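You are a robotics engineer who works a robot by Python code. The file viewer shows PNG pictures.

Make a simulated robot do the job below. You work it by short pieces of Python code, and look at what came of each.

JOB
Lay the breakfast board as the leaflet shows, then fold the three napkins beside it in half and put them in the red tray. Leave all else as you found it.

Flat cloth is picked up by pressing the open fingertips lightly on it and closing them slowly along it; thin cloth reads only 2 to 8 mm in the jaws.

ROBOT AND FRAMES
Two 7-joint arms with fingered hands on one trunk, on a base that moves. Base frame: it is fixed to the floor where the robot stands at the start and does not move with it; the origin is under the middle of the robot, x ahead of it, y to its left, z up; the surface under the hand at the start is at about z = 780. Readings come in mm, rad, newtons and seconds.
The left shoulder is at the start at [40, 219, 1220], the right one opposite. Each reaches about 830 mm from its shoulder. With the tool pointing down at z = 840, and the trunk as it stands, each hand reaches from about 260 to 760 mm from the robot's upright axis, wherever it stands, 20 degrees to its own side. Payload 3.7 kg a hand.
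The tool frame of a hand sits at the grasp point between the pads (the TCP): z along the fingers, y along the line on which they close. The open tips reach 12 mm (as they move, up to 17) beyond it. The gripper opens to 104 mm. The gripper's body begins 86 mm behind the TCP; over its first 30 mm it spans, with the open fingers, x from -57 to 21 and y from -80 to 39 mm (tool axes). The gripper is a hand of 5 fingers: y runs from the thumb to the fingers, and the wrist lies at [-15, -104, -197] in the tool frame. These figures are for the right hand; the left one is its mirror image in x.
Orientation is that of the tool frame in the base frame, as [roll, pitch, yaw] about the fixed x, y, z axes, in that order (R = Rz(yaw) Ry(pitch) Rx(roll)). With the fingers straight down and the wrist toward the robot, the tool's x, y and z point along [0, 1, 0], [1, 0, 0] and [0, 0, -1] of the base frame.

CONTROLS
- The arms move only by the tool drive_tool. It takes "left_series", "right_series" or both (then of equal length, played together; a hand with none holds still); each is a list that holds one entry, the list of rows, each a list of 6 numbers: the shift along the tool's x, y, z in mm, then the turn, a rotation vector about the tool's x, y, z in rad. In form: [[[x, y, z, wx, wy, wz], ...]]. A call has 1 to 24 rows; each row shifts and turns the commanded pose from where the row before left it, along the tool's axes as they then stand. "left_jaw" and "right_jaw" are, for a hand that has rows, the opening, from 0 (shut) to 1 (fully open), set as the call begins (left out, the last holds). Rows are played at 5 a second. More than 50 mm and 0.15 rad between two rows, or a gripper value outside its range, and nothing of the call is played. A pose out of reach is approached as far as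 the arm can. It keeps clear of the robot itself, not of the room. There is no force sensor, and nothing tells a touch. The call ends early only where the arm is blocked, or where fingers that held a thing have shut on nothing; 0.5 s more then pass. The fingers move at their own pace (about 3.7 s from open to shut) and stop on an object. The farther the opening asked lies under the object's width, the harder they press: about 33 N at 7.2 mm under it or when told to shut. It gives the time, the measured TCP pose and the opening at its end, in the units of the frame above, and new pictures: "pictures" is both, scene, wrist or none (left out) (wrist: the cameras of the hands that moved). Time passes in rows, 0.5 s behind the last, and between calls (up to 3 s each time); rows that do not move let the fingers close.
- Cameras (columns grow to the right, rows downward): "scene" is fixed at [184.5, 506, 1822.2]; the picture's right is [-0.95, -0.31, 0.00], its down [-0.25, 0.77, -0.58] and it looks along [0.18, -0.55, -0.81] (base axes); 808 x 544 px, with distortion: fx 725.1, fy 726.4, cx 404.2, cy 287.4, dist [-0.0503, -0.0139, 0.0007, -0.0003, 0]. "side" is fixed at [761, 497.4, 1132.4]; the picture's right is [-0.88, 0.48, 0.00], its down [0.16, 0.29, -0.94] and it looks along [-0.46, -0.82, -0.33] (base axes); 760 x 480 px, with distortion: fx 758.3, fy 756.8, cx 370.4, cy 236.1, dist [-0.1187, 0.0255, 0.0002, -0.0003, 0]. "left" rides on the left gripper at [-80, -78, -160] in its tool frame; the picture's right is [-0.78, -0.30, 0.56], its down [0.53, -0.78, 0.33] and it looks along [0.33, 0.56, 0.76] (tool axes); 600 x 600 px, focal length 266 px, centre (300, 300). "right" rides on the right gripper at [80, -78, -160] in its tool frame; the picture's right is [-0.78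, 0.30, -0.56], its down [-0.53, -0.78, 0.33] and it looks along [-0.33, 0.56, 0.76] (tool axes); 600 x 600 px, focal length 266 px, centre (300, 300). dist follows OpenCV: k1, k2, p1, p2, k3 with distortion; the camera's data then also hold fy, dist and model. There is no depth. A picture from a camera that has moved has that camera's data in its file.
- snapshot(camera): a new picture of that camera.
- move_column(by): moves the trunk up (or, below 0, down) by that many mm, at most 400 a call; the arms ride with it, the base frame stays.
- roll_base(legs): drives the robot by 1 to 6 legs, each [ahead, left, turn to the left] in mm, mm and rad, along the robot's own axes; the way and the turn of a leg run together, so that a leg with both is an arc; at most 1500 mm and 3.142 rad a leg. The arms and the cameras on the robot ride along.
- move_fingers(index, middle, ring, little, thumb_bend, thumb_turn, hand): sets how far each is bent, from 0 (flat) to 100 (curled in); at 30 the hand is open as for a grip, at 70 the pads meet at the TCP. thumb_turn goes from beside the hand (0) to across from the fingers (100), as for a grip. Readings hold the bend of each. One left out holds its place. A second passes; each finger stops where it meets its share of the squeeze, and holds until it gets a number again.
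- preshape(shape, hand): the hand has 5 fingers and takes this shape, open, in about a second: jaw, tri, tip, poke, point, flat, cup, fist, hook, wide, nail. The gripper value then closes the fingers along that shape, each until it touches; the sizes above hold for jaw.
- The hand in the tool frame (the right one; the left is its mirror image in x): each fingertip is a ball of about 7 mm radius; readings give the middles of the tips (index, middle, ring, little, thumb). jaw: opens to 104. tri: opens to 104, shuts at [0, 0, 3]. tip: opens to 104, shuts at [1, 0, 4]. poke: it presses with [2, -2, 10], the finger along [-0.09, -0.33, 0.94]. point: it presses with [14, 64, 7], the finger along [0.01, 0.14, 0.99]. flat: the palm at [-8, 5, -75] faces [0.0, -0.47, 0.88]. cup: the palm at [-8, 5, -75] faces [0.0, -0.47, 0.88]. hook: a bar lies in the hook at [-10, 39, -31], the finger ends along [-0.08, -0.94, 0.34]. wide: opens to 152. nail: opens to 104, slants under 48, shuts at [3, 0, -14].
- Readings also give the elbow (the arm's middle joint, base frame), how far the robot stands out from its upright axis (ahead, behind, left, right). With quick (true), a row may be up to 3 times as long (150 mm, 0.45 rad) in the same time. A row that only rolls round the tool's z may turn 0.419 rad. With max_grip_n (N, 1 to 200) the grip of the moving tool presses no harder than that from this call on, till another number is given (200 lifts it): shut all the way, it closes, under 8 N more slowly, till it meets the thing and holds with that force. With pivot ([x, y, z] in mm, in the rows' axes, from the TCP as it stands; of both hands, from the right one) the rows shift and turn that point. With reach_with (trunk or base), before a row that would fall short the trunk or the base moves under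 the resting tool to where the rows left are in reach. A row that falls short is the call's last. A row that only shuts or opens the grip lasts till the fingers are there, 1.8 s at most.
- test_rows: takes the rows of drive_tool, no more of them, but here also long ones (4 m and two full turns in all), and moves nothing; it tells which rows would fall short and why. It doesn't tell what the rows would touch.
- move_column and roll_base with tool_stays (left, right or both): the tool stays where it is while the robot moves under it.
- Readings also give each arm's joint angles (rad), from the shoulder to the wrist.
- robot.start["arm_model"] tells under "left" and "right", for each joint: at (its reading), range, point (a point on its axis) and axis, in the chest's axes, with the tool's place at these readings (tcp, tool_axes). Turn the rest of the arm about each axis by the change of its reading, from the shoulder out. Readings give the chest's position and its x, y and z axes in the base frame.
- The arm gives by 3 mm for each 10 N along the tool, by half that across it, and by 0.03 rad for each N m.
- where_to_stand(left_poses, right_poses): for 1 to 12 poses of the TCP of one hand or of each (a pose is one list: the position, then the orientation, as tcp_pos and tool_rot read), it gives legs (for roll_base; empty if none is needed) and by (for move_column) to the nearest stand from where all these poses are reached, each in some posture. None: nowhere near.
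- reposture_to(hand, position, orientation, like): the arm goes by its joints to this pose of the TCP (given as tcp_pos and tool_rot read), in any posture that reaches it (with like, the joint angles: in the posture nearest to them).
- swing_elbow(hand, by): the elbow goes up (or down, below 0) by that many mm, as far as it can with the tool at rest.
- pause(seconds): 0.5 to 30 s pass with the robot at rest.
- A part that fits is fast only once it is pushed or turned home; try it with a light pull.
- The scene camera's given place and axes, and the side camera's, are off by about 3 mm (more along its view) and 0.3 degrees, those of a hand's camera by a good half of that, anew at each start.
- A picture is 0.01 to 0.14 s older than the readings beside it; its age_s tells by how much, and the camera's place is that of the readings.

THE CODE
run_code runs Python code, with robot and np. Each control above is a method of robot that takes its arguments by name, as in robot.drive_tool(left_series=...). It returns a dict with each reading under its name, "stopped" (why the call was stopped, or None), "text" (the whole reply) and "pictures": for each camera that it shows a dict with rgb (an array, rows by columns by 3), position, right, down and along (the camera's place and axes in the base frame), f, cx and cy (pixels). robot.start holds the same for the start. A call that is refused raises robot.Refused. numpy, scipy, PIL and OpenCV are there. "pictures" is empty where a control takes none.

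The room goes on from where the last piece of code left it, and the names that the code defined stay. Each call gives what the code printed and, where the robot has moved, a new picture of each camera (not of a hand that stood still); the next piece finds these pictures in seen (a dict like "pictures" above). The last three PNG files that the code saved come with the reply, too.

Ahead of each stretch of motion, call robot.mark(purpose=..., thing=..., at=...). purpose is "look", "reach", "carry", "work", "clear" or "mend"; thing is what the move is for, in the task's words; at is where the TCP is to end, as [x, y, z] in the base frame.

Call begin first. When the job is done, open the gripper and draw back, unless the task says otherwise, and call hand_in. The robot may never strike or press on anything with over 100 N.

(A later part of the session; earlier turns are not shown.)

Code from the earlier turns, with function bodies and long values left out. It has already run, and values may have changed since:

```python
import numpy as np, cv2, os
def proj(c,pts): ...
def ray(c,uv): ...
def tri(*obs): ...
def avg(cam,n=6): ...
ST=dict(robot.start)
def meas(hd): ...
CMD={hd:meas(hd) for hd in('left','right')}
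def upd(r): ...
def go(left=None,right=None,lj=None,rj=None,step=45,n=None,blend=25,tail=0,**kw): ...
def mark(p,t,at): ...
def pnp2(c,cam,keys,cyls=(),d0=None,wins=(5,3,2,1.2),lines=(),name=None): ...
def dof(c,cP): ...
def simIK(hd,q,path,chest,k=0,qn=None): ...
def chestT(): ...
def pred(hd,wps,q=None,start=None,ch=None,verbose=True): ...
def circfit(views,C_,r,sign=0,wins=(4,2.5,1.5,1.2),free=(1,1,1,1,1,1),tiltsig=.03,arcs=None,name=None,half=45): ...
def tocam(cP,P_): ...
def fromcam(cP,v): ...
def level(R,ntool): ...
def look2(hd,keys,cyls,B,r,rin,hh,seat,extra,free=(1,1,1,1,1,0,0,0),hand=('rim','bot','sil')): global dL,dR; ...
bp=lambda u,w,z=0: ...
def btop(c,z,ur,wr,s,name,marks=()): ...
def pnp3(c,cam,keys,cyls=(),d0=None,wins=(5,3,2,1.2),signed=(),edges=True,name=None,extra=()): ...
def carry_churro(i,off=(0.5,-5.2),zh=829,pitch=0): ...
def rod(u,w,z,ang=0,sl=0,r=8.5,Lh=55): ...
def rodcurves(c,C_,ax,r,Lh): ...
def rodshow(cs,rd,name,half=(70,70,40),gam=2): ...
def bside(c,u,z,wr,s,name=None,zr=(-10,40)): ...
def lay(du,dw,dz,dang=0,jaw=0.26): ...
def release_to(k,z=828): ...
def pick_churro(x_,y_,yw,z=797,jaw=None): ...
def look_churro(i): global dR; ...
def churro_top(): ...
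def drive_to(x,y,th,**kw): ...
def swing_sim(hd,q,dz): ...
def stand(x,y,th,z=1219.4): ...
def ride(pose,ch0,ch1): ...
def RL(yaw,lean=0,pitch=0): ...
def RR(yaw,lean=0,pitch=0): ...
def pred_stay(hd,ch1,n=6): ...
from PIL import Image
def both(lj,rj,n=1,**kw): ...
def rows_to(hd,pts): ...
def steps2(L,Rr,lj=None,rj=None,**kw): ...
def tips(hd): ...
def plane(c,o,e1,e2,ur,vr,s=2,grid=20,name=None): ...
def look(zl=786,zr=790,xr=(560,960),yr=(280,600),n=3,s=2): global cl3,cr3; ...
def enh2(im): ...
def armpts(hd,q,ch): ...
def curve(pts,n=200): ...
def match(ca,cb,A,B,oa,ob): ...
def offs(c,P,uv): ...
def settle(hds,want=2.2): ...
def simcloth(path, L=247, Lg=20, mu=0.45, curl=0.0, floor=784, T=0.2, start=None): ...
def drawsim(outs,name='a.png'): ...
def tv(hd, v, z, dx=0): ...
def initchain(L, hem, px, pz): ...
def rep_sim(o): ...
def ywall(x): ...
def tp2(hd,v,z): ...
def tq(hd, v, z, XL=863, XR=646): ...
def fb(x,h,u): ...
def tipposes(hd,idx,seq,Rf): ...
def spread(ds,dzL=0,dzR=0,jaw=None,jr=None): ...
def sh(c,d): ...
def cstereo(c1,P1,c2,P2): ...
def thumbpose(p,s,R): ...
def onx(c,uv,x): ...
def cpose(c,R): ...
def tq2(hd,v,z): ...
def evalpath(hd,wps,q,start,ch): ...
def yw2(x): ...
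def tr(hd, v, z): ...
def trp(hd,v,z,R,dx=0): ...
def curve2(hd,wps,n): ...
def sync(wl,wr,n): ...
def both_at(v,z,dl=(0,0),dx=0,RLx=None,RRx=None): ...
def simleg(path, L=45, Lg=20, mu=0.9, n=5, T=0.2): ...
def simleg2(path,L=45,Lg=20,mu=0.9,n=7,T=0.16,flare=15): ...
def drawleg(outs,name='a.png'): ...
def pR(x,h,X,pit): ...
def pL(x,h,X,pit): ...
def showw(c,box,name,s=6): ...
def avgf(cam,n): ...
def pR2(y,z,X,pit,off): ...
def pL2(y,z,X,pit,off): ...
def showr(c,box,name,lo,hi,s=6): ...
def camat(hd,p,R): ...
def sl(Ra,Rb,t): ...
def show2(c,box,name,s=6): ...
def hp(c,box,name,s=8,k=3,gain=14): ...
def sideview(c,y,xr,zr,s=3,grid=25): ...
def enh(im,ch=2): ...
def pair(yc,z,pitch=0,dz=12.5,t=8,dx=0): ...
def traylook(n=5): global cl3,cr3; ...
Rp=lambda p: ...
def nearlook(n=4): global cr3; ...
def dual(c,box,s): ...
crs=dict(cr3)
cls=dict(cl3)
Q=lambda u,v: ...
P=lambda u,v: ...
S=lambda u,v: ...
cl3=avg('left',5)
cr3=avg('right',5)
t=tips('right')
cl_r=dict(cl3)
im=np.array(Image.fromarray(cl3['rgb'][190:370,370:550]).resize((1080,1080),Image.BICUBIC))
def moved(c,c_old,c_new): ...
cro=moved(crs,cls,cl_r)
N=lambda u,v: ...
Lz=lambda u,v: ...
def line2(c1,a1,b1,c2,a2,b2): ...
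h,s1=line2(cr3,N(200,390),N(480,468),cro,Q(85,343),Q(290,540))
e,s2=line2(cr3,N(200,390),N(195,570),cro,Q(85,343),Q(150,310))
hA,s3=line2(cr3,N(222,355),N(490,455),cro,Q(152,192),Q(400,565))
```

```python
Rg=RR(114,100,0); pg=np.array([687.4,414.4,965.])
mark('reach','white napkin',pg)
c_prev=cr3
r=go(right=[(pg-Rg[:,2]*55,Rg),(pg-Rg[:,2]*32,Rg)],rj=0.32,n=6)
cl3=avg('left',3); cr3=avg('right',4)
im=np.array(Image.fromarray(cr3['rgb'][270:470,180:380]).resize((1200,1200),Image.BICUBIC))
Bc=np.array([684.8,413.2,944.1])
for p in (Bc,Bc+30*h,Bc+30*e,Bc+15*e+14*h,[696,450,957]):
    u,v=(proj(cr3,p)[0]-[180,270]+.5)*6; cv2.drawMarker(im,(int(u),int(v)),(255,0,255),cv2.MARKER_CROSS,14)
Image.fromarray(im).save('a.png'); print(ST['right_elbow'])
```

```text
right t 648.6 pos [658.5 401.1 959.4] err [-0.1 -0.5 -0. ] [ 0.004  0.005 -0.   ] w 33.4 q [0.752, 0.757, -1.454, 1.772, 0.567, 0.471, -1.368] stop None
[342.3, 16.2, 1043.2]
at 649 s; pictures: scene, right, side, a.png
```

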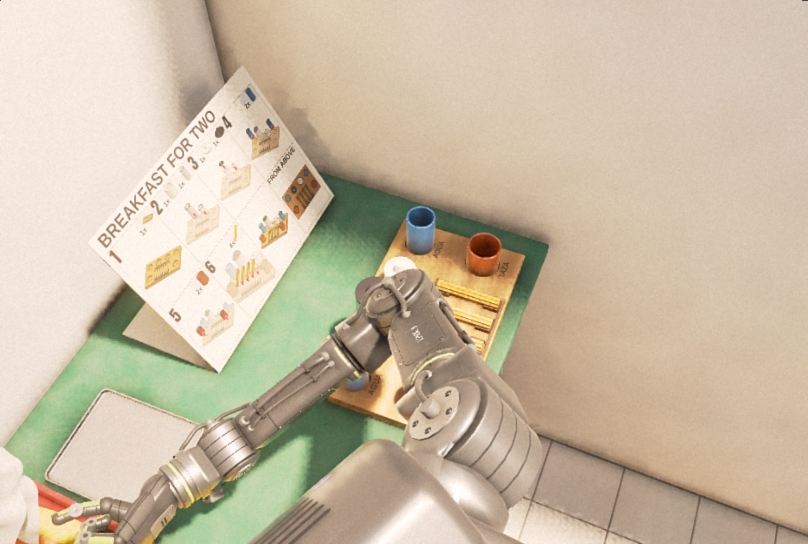

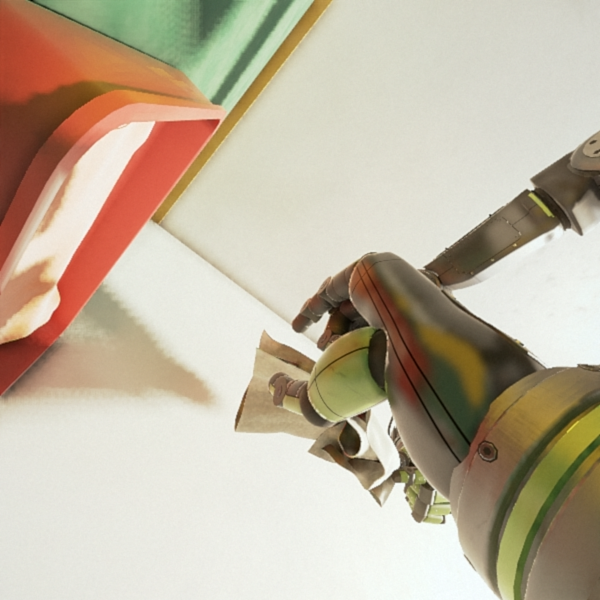

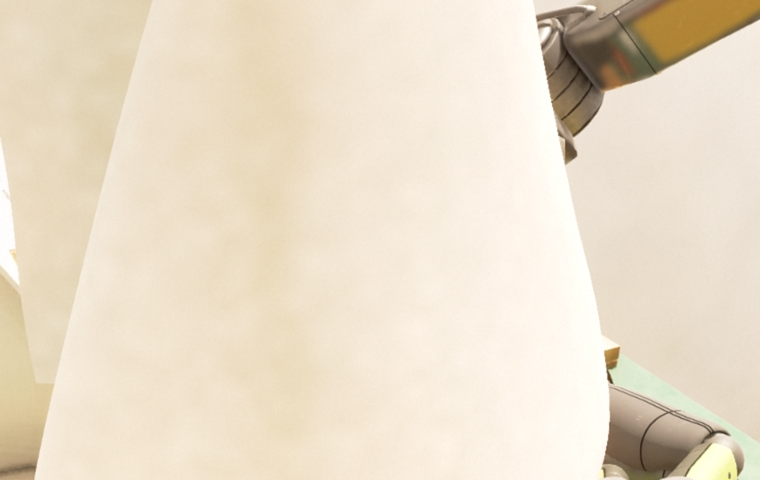

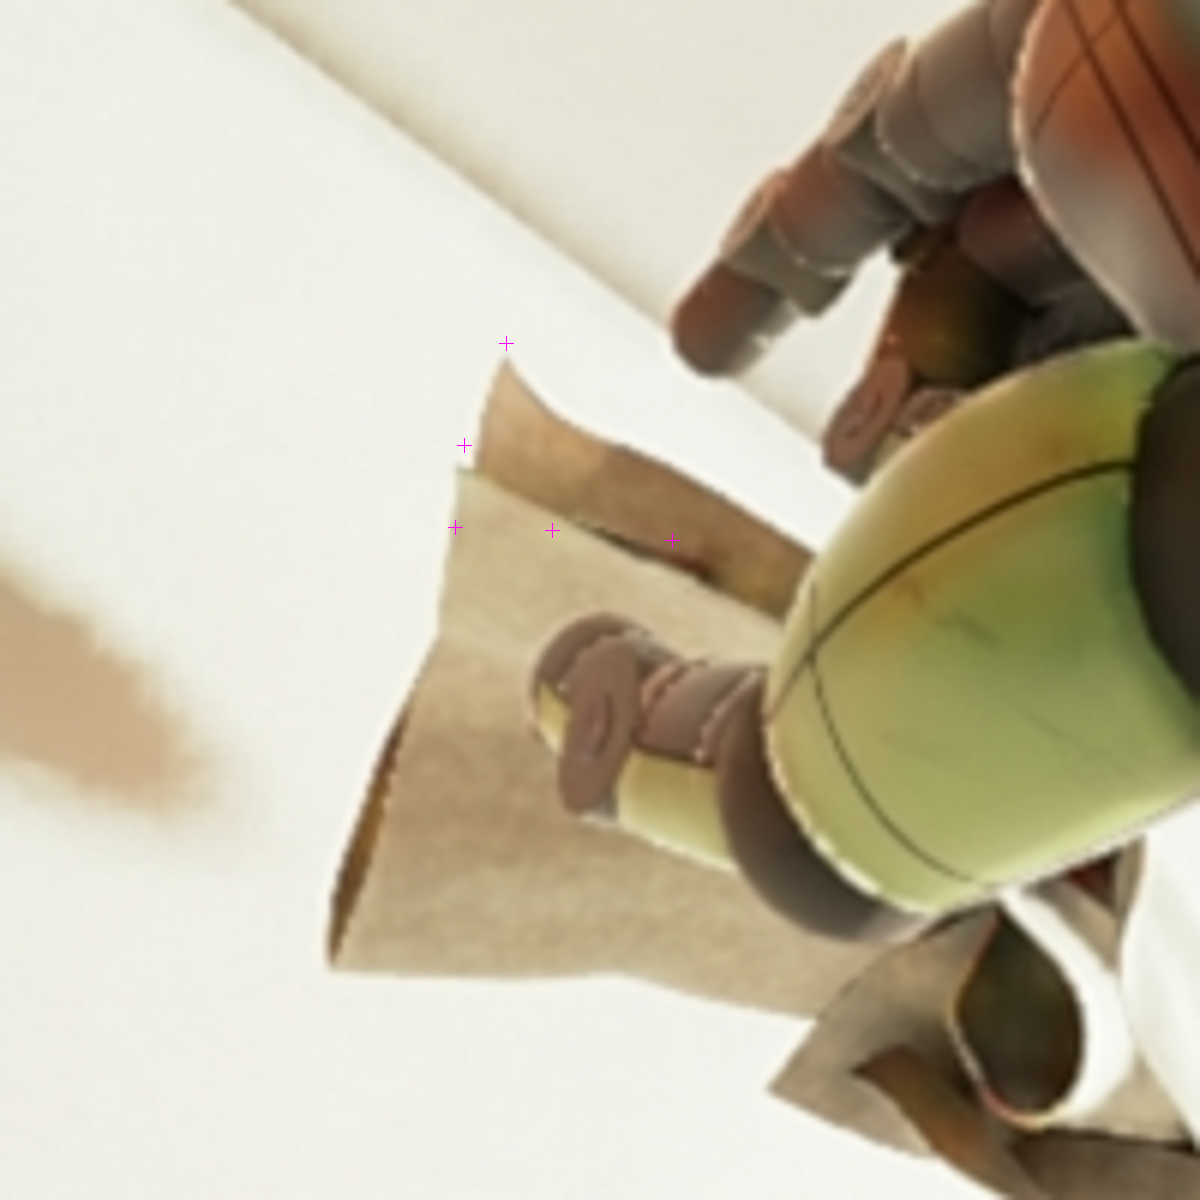

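```python
M_=lambda u,v:(180+u/6-.5,270+v/6-.5)
print('B 2 views',tri((cr3,M_(457,466)),(c_prev,N(200,390))),'3 views',tri((cr3,M_(457,466)),(c_prev,N(200,390)),(cro,Q(85,343))))
print('A 2 views',tri((cr3,M_(507,357)),(c_prev,N(222,355))),'+left',tri((cr3,M_(507,357)),(c_prev,N(222,355)),(cl_r,Lz(847,328))))
print('fold',tri((cr3,M_(333,970)),(c_prev,N(130,910))))
print('corner far',tri((cr3,M_(768,1087)),(c_prev,N(512,952))))
print(cr3['position'],c_prev['position'])
```

```text
B 2 views (array([681.3, 405.7, 941.5]), [0.6, 0.5]) 3 views (array([685.4, 412.1, 944. ]), [2.1, 1.1, 1.4])
A 2 views (array([697.5, 449.4, 958.9]), [0.2, 0.2]) +left (array([699.6, 453.9, 960.8]), [1.3, 0.3, 1.6])
fold (array([ 776.2,  396.6, 1001.5]), [0.2, 0.2])
corner far (array([ 756.8,  398.6, 1085.1]), [0.2, 0.2])
[558.7 272.1 852.6] [565.6 208.2 856. ]
at 649 s; pictures: none, as the robot has not moved
```

```python
pg=np.array([684.5,407.3,963.9])
p0=CMD['right'][0]
pts=[tuple(pg-Rg[:,2]*d+(p0-(pg-Rg[:,2]*28))*f) for d,f in ((22,0.4),(14,0.05),(7,0),(2,0),(0,0))]
r=steps2(None,pts)
c_a=avg('right',2)
r=steps2(None,[tuple(pg)]*3,rj=0,max_grip_n=6)
print(ST['right_width']); tips('right')
cr3=avg('right',3)
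Image.fromarray(np.hstack([c_a['rgb'][280:420,220:360],cr3['rgb'][280:420,220:360]])).resize((1680,840),Image.BICUBIC).save('a.png')
```

```text
right t 650.0 pos [684.6 407.  964.4] err [ 0.1 -0.3  0.5] [0.002 0.004 0.002] w 33.4 q [0.812, 0.705, -1.466, 1.696, 0.555, 0.475, -1.309] stop None
right t 652.7 pos [684.5 406.9 964.5] err [ 0.  -0.4  0.6] [0.002 0.004 0.002] w 0.0 q [0.81, 0.705, -1.466, 1.698, 0.555, 0.475, -1.309] stop None
0.0
right tool [[1.8, 3.5, 4.0], [-1.2, -7.8, 3.7]] base [[686.9, 411.8, 963.4], [690.8, 401.2, 966.3]]
at 653 s; pictures: scene, right, side, a.png
```

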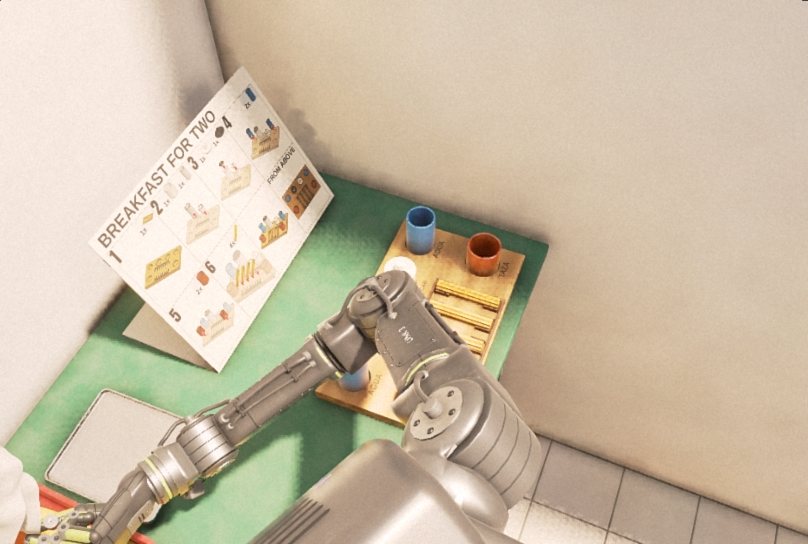

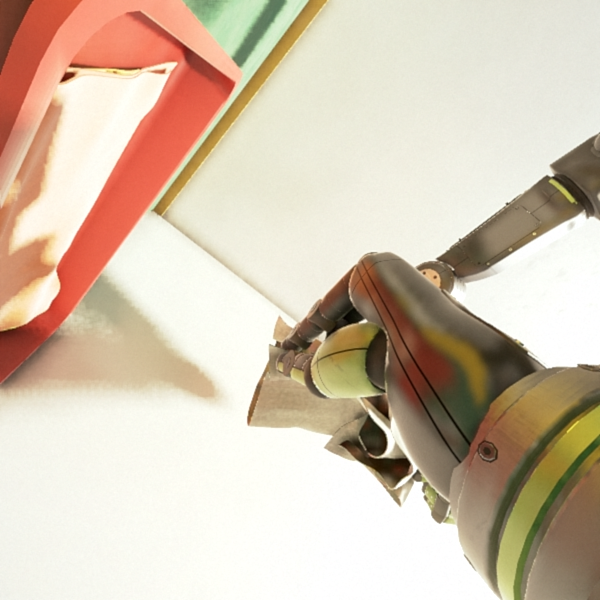

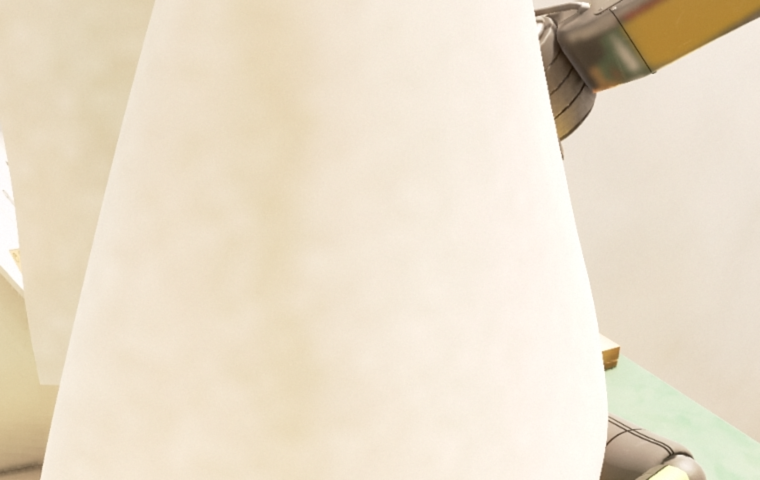

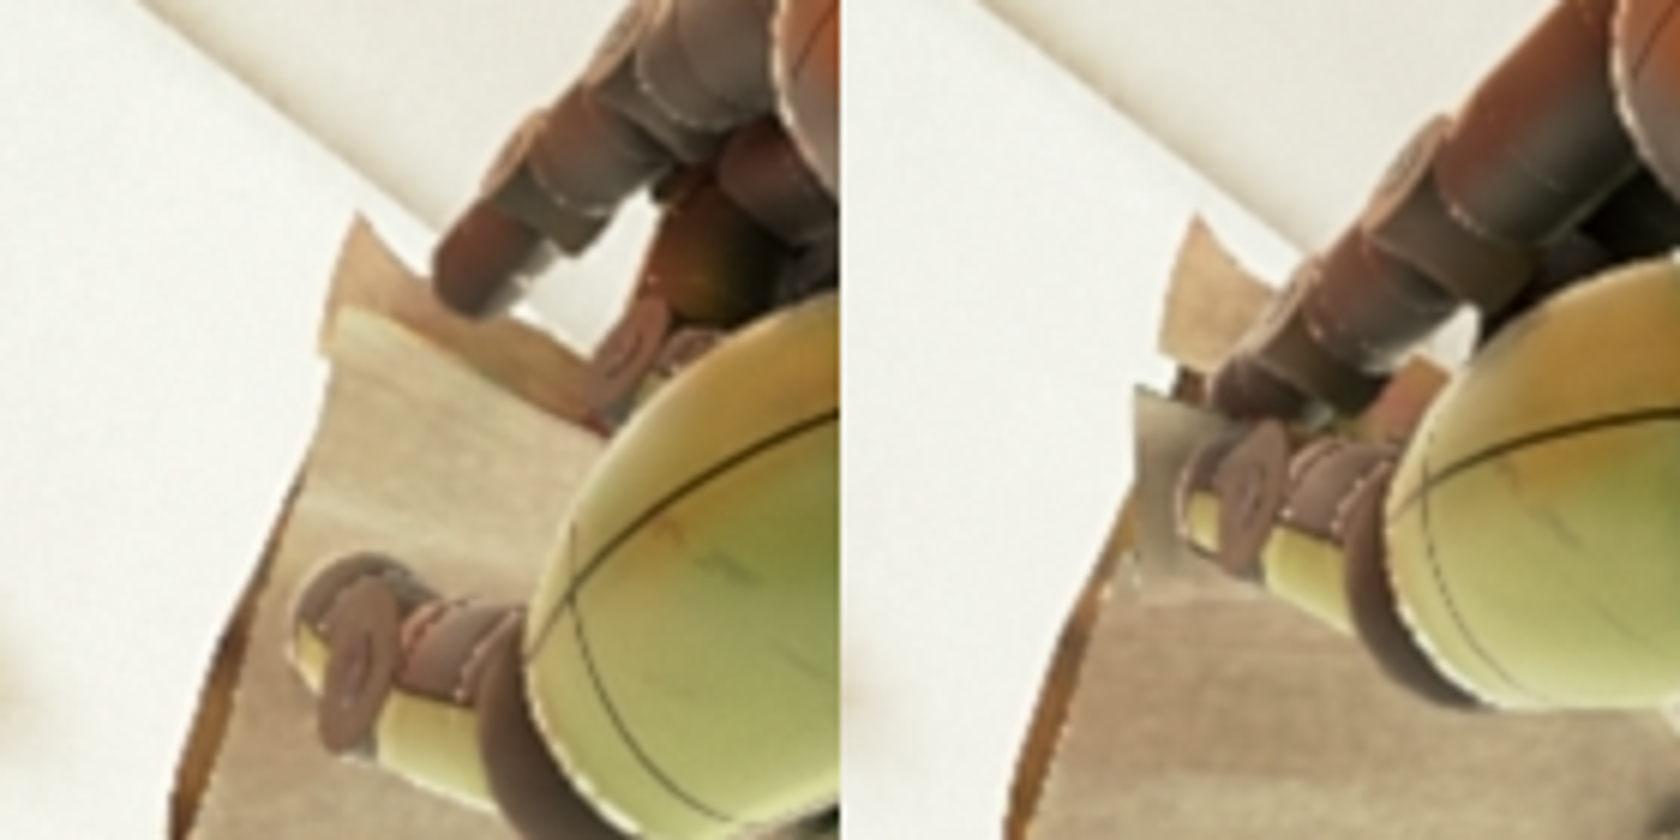

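```python
wl=[(np.array([772,420,1152.]),RL(-122,16,0.5)),(np.array([795,438,1068.]),RL(-102,12,0.5)),(np.array([778,440,1034.]),RL(-88,8,0.5)),(np.array([768,432,1036.]),RL(-80,5,0.5))]
wr=[(np.array([645,375,1002.]),RR(118,75,0)),(np.array([622,345,1080.]),RR(125,45,0)),(np.array([640,330,1160.]),RR(132,20,0)),(np.array([645,330,1185.]),RR(135,10,0))]
pred('left',wl); pred('right',wr)
A,B=sync(wl,wr,20)
def pts_of(hd,p,R):
    sx=1 if hd=='right' else -1
    T=np.array([[0,0,4],[0,35,-40],[-30,50,-90],[-55,0,-60],[0,-50,-100],[-15,-60,-150],[-15,-104,-197],[80,-78,-160]],float); T[:,0]*=sx
    return p+T@R.T
for (pl_,Rl_),(pr_,Rr_) in zip(A,B):
    a=pts_of('left',pl_+[5,12,5],Rl_); b=pts_of('right',pr_,Rr_)
    print(round(np.linalg.norm(a[0]-b[0])),round(np.linalg.norm(a[:,None]-b[None],axis=2).min()),end=' | ')
```

```text
[ 772.  420. 1152.] q [ 1.64  0.36 -1.22  1.04  1.99 -1.49 -1.32] elb [ 593.  720. 1246.] ey 699.0 720.0 ez 1246.0 margin j6 0.41 res 0.0
[ 795.  438. 1068.] q [ 1.51  0.46 -1.3   1.18  1.85 -1.23 -1.02] elb [ 588.  751. 1207.] ey 720.0 751.0 ez 1207.0 margin j6 0.52 res 0.0
[ 778.  440. 1034.] q [ 1.48  0.54 -1.38  1.36  1.73 -1.08 -0.66] elb [ 581.  774. 1196.] ey 751.0 774.0 ez 1196.0 margin j6 0.78 res 0.0
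[ 768.  432. 1036.] q [ 1.5   0.54 -1.41  1.42  1.66 -1.05 -0.43] elb [ 581.  776. 1201.] ey 774.0 776.0 ez 1196.0 margin j6 0.93 res 0.0
[ 645.  375. 1002.] q [ 1.41  0.92 -1.91  2.03  0.6   0.2  -0.79] elb [ 373.  -27. 1179.] ey -27.0 26.0 ez 1046.0 margin j4 0.49 res 0.0
[ 622.  345. 1080.] q [ 2.32  0.65 -2.53  1.97  0.21  0.57  0.37] elb [ 380.   31. 1384.] ey -27.0 31.0 ez 1179.0 margin j3 0.03 res 0.0
[ 640.  330. 1160.] q [ 2.41  0.33 -2.54  1.47  0.1   1.25  0.86] elb [ 407.  118. 1435.] ey 31.0 118.0 ez 1384.0 margin j3 0.03 res 0.0
[ 645.  330. 1185.] q [ 2.37  0.19 -2.54  1.23  0.09  1.52  0.97] elb [ 429.  157. 1433.] ey 118.0 157.0 ez 1433.0 margin j3 0.03 res 0.0
233 215 | 228 212 | 222 210 | 217 208 | 212 205 | 207 197 | 202 189 | 197 183 | 196 180 | 197 182 | 201 180 | 205 179 | 208 177 | 211 176 | 214 176 | 218 177 | 222 178 | 224 174 | 224 163 | 224 157 |
at 653 s; pictures: none, as the robot has not moved
```

```python
wr=[(np.array([645,378,1002.]),RR(102,72,0)),(np.array([622,345,1080.]),RR(94,44,0)),(np.array([640,330,1160.]),RR(98,22,0)),(np.array([645,330,1185.]),RR(105,15,0))]
pred('right',wr)
rows,_=rows_to('right',[(tuple(p),R) for p,R in wr]); print(robot.test_rows(right_series=[rows])['text'][:200])
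A,B=sync(wl,wr,20)
for (pl_,Rl_),(pr_,Rr_) in zip(A,B):
    a=pts_of('left',pl_+[5,12,5],Rl_); b=pts_of('right',pr_,Rr_)
    print(round(np.linalg.norm(a[0]-b[0])),round(np.linalg.norm(a[:,None]-b[None],axis=2).min()),end=' | ')
rows,_=rows_to('right',[(tuple(p),R) for p,R in B]); print(np.abs(np.linalg.norm(np.array(rows)[:,3:],axis=1)).max())
```

```text
[ 645.  378. 1002.] q [ 0.6   0.81 -0.99  2.2   0.72 -0.44 -1.14] elb [ 313.    6. 1035.] ey 4.0 26.0 ez 1035.0 margin j4 0.31 res 0.0
[ 622.  345. 1080.] q [ 1.01  0.79 -0.86  2.27  1.2  -1.1  -0.76] elb [ 3.780e+02 -1.000e+00  1.105e+03] ey -2.0 6.0 ez 1035.0 margin j4 0.21 res 0.0
[ 640.  330. 1160.] q [ 1.36  0.61 -0.83  1.82  1.72 -1.49 -0.82] elb [ 445.   35. 1175.] ey -1.0 35.0 ez 1105.0 margin j4 0.24 res 0.0
[ 645.  330. 1185.] q [ 1.46  0.5  -0.84  1.59  1.85 -1.65 -0.92] elb [ 469.   60. 1200.] ey 35.0 60.0 ez 1175.0 margin j6 0.35 res 0.0
every row is in reach
right fingertips at the last pose, as now bent (base frame): [[643.0, 334.0, 1182.0], [640.0, 325.0, 1242.0], [654.0, 326.0, 1253.0], [663.0, 328.0, 1262.0], [649.0, 323.0, 1182.
233 214 | 228 212 | 222 208 | 216 205 | 211 202 | 207 193 | 201 185 | 197 179 | 195 177 | 197 179 | 201 180 | 205 179 | 208 178 | 211 176 | 214 176 | 218 177 | 222 173 | 224 166 | 224 158 | 223 154 | 0.10623094787391549
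at 653 s; pictures: scene, side
```

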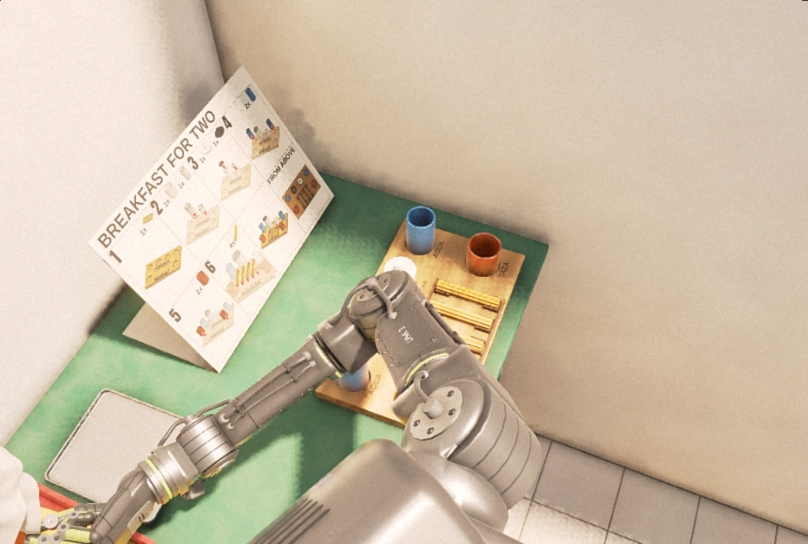

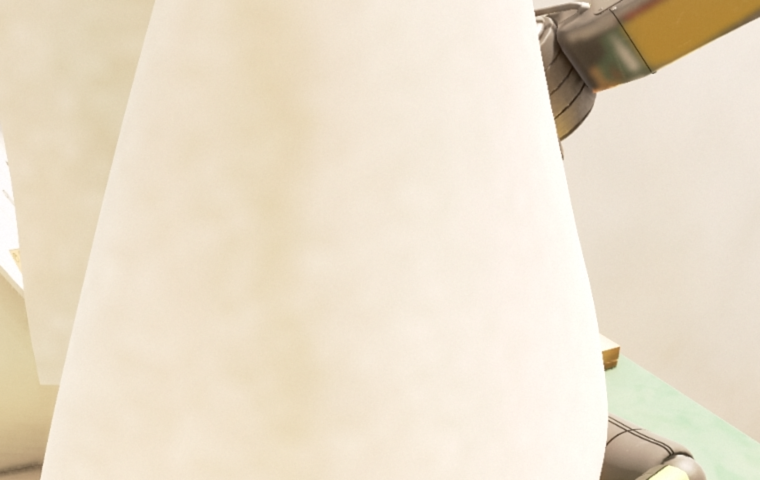

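```python
mark('work','white napkin',(645,330,1185))
r=steps2([(tuple(p),R) for p,R in A],[(tuple(p),R) for p,R in B])
print(ST['right_elbow'],ST['right_width'],ST['left_width']); tips('right')
```

```text
left t 658.1 pos [ 767.4  432.7 1036.4] err [-0.6  0.7  0.4] [-0.006 -0.001  0.003] w 0.0 q [1.503, 0.553, -1.41, 1.443, 1.665, -1.04, -0.419] stop None
right t 658.1 pos [ 645.5  330.7 1185.5] err [0.5 0.7 0.5] [-0.003 -0.004 -0.   ] w 0.0 q [1.436, 0.48, -0.796, 1.595, 1.824, -1.689, -0.902] stop None
[470.0, 66.1, 1193.1] 0.0 0.0
right tool [[1.8, 3.5, 4.0], [-1.2, -7.8, 3.7]] base [[643.9, 333.9, 1181.2], [649.6, 323.7, 1182.3]]
at 658 s; pictures: scene, right, left, side
```

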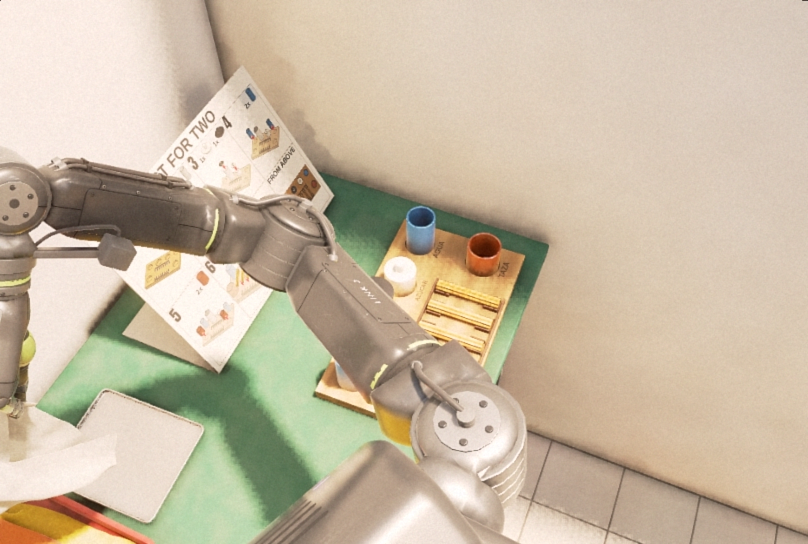

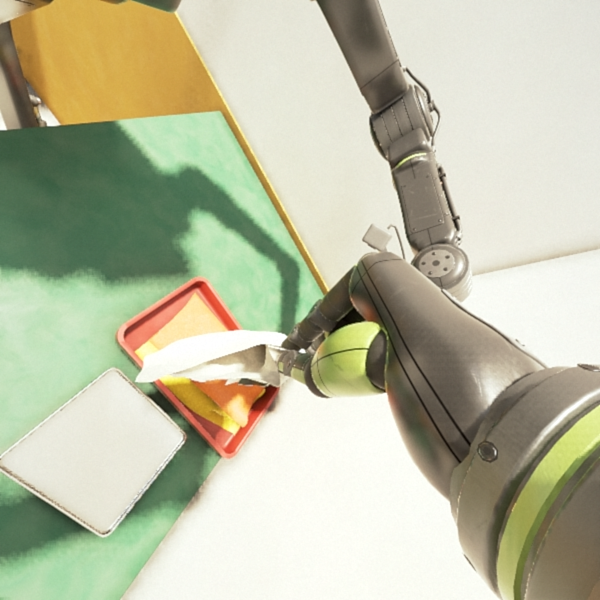

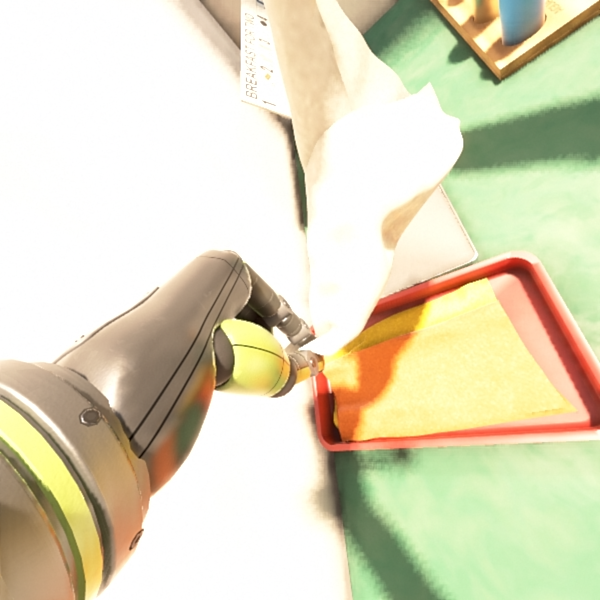

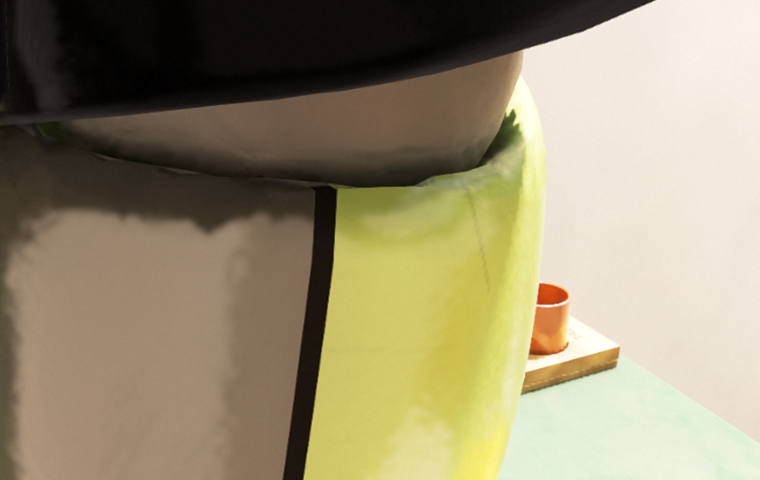

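```python
mark('clear','white napkin',(780,470,1030))
Rl=CMD['left'][1]
r=steps2([(768,432,1036)]*2+[((771,438,1036),RL(-78,3,0.5)),((776,452,1034),RL(-74,0,0.5)),((779,465,1031),RL(-70,-4,0.5)),((780,470,1030),RL(-68,-6,0.5))],None,lj=0.42,max_grip_n=6)
robot.pause(seconds=1.5)
cs=avg('scene',4); cl3=avg('left',4); cr3=avg('right',4)
Image.fromarray(cs['rgb'][330:544,0:260]).resize((1300,1070),Image.BICUBIC).save('a.png')
a,b=dual(cr3,(120,280,340,460),4); Image.fromarray(np.hstack([a,b])).save('c.png')
a,b=dual(cl3,(150,0,550,300),2); Image.fromarray(np.hstack([a,b])).save('b.png')
```

```text
left t 660.7 pos [ 779.7  470.8 1029.6] err [-0.3  0.8 -0.4] [-0.002 -0.     0.   ] w 42.9 q [1.487, 0.618, -1.41, 1.361, 1.775, -1.065, -0.323] stop None
at 663 s; pictures: scene, left, side, a.png, c.png, b.png
```

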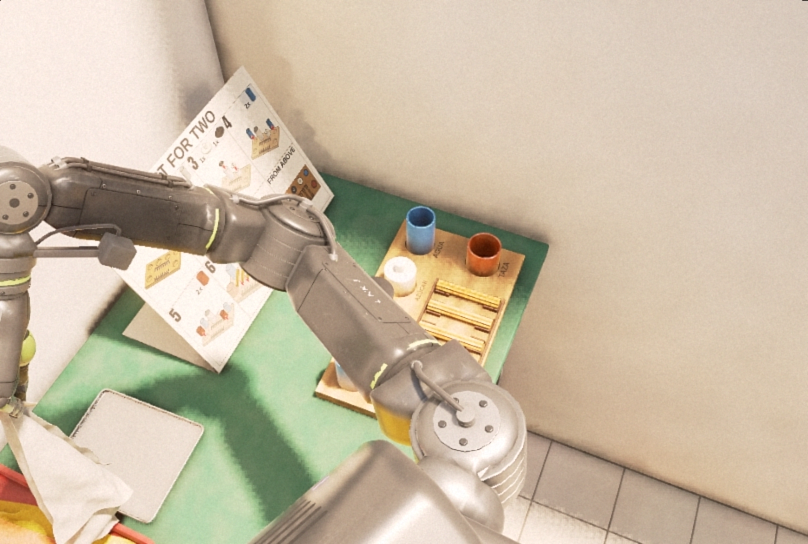

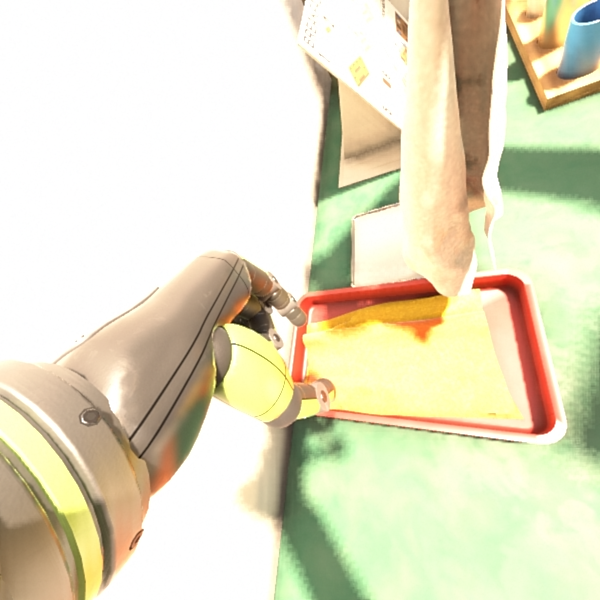

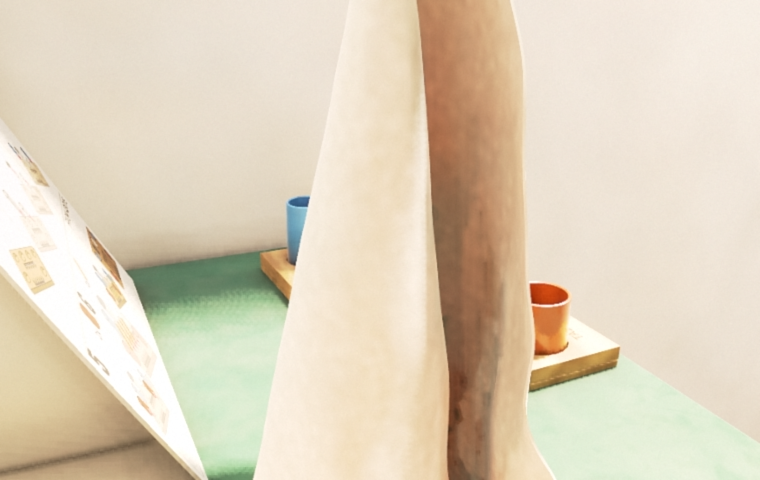

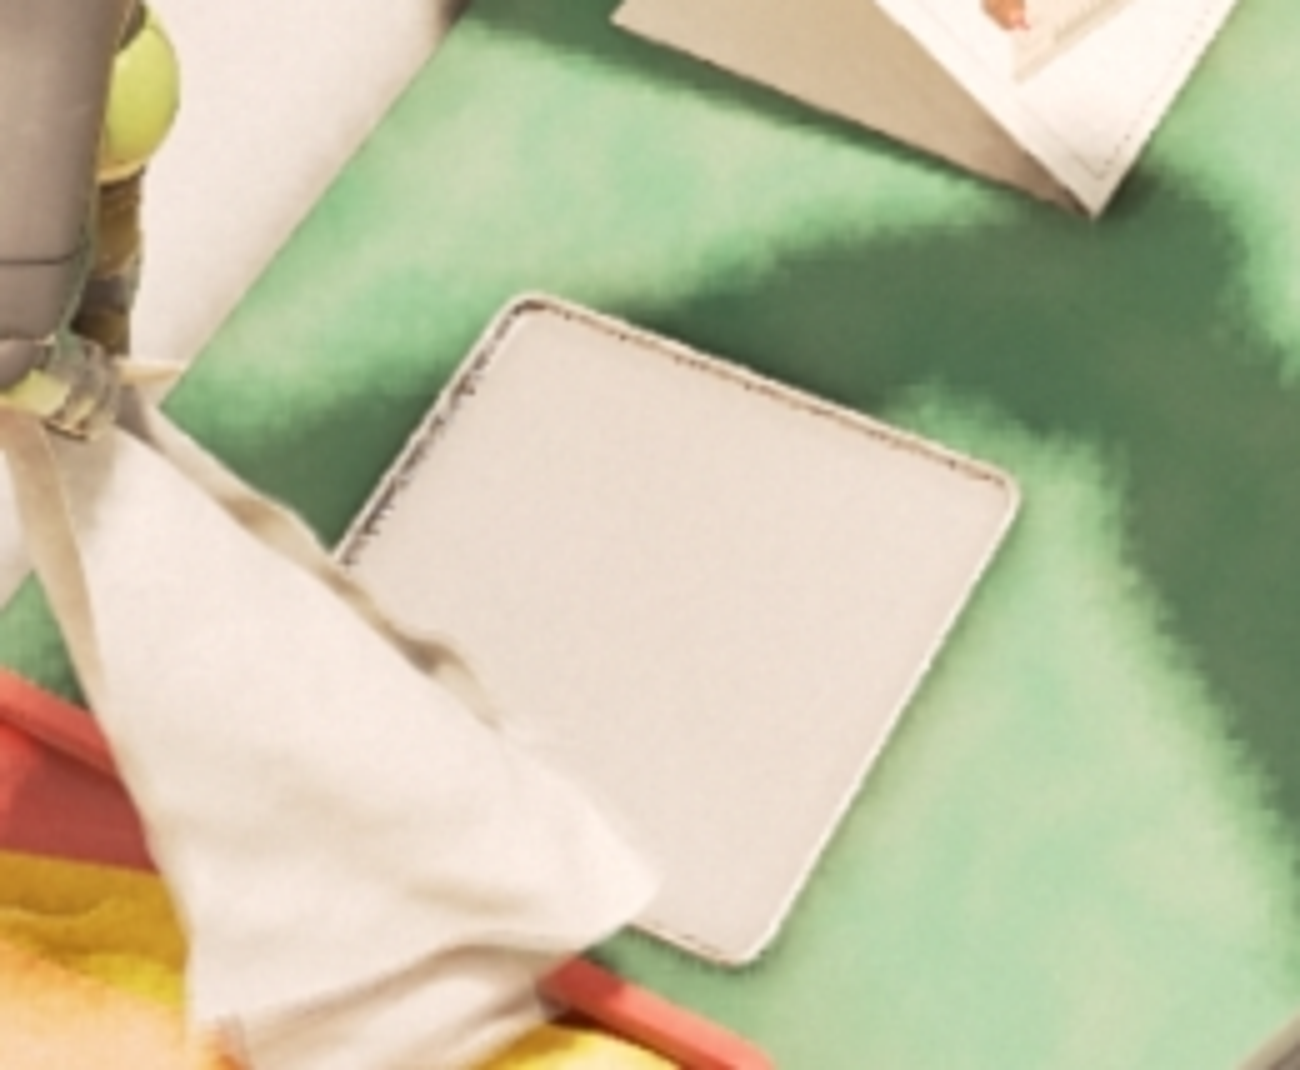

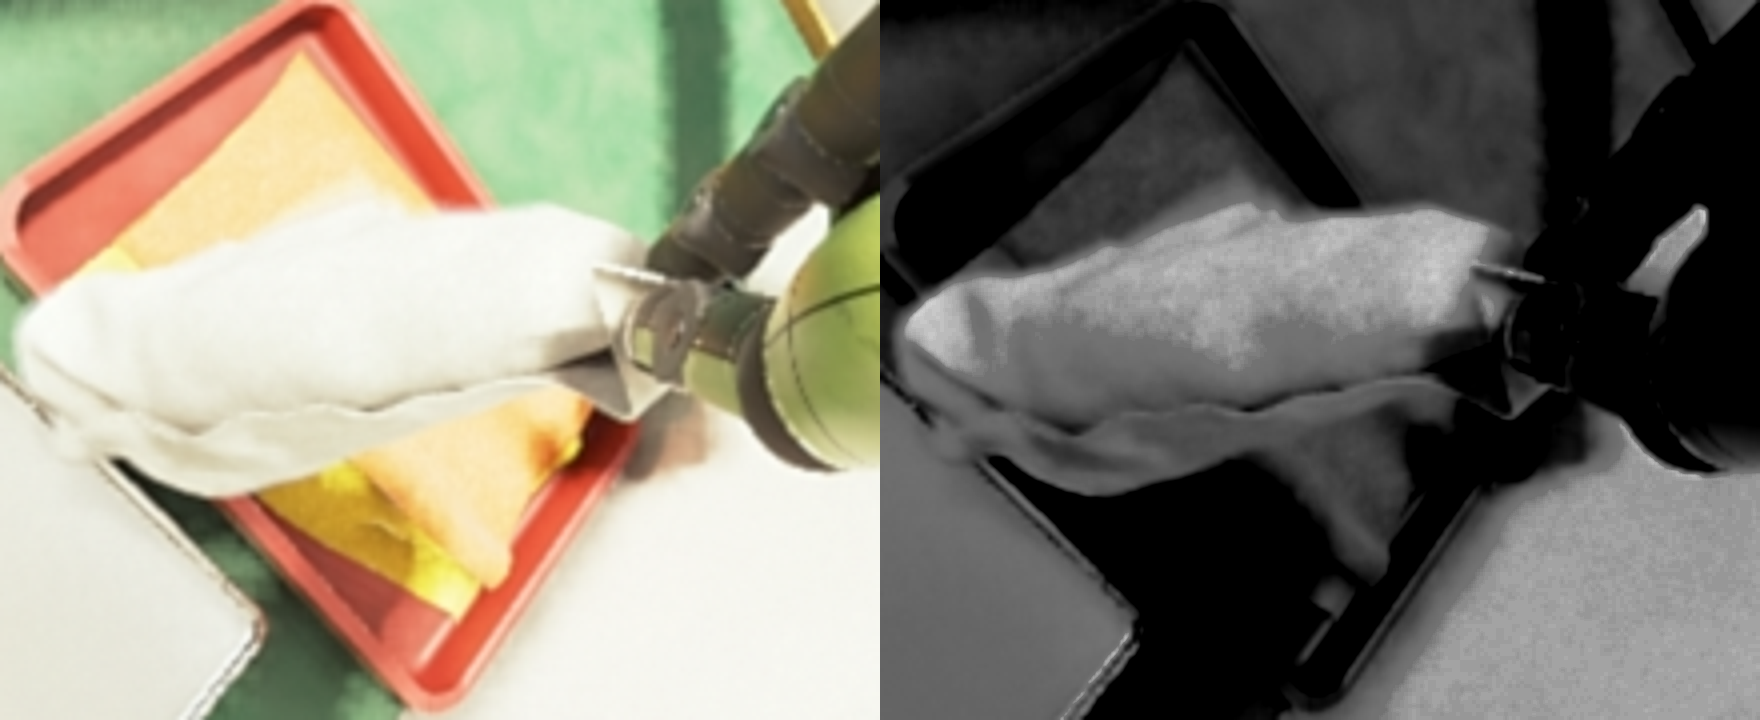

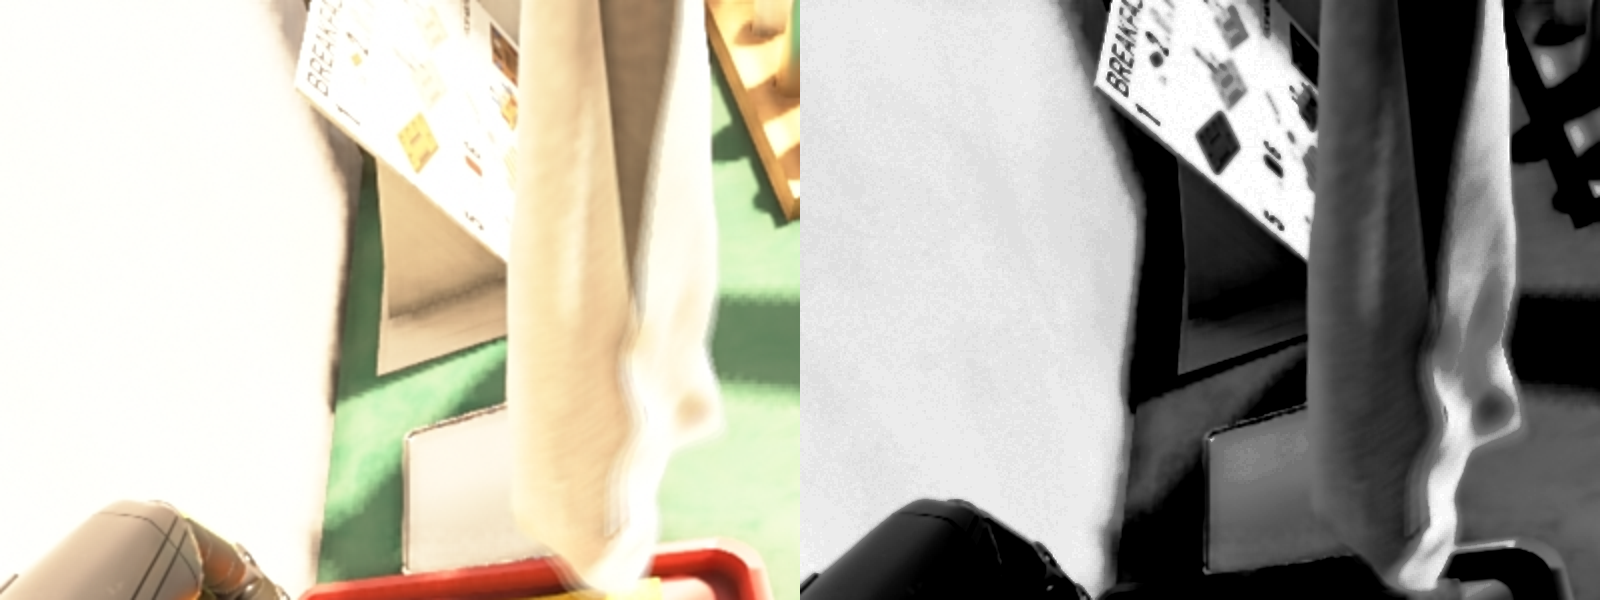

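```python
cs=avg('scene',4); cd=avg('side',4); cl=avg('left',4); cr=avg('right',4)
Image.fromarray(cs['rgb']).save('a.png')
Image.fromarray(cd['rgb']).resize((1520,960),Image.BICUBIC).save('b.png')
Image.fromarray(np.hstack([cl['rgb'],cr['rgb']])).resize((1800,900),Image.BICUBIC).save('c.png')
print(meas('left'),meas('right'))
print(cl['position'],cr['position'])
```

```text
(array([ 779.7,  470.8, 1029.6]), array([[ 0.92243929,  0.37471356, -0.09324974],
       [ 0.37164663, -0.92708079, -0.04898975],
       [-0.10480717,  0.01053412, -0.99443677]])) (array([ 645. ,  330.5, 1186.4]), array([[-0.93200933, -0.25867483,  0.25386204],
       [-0.25052373,  0.96595823,  0.06451784],
       [-0.26190927, -0.00346724, -0.96508627]]))
[ 691.4  520.3 1196.3] [ 550.3  225.1 1319.8]
at 666 s; pictures: a.png, b.png, c.png
```

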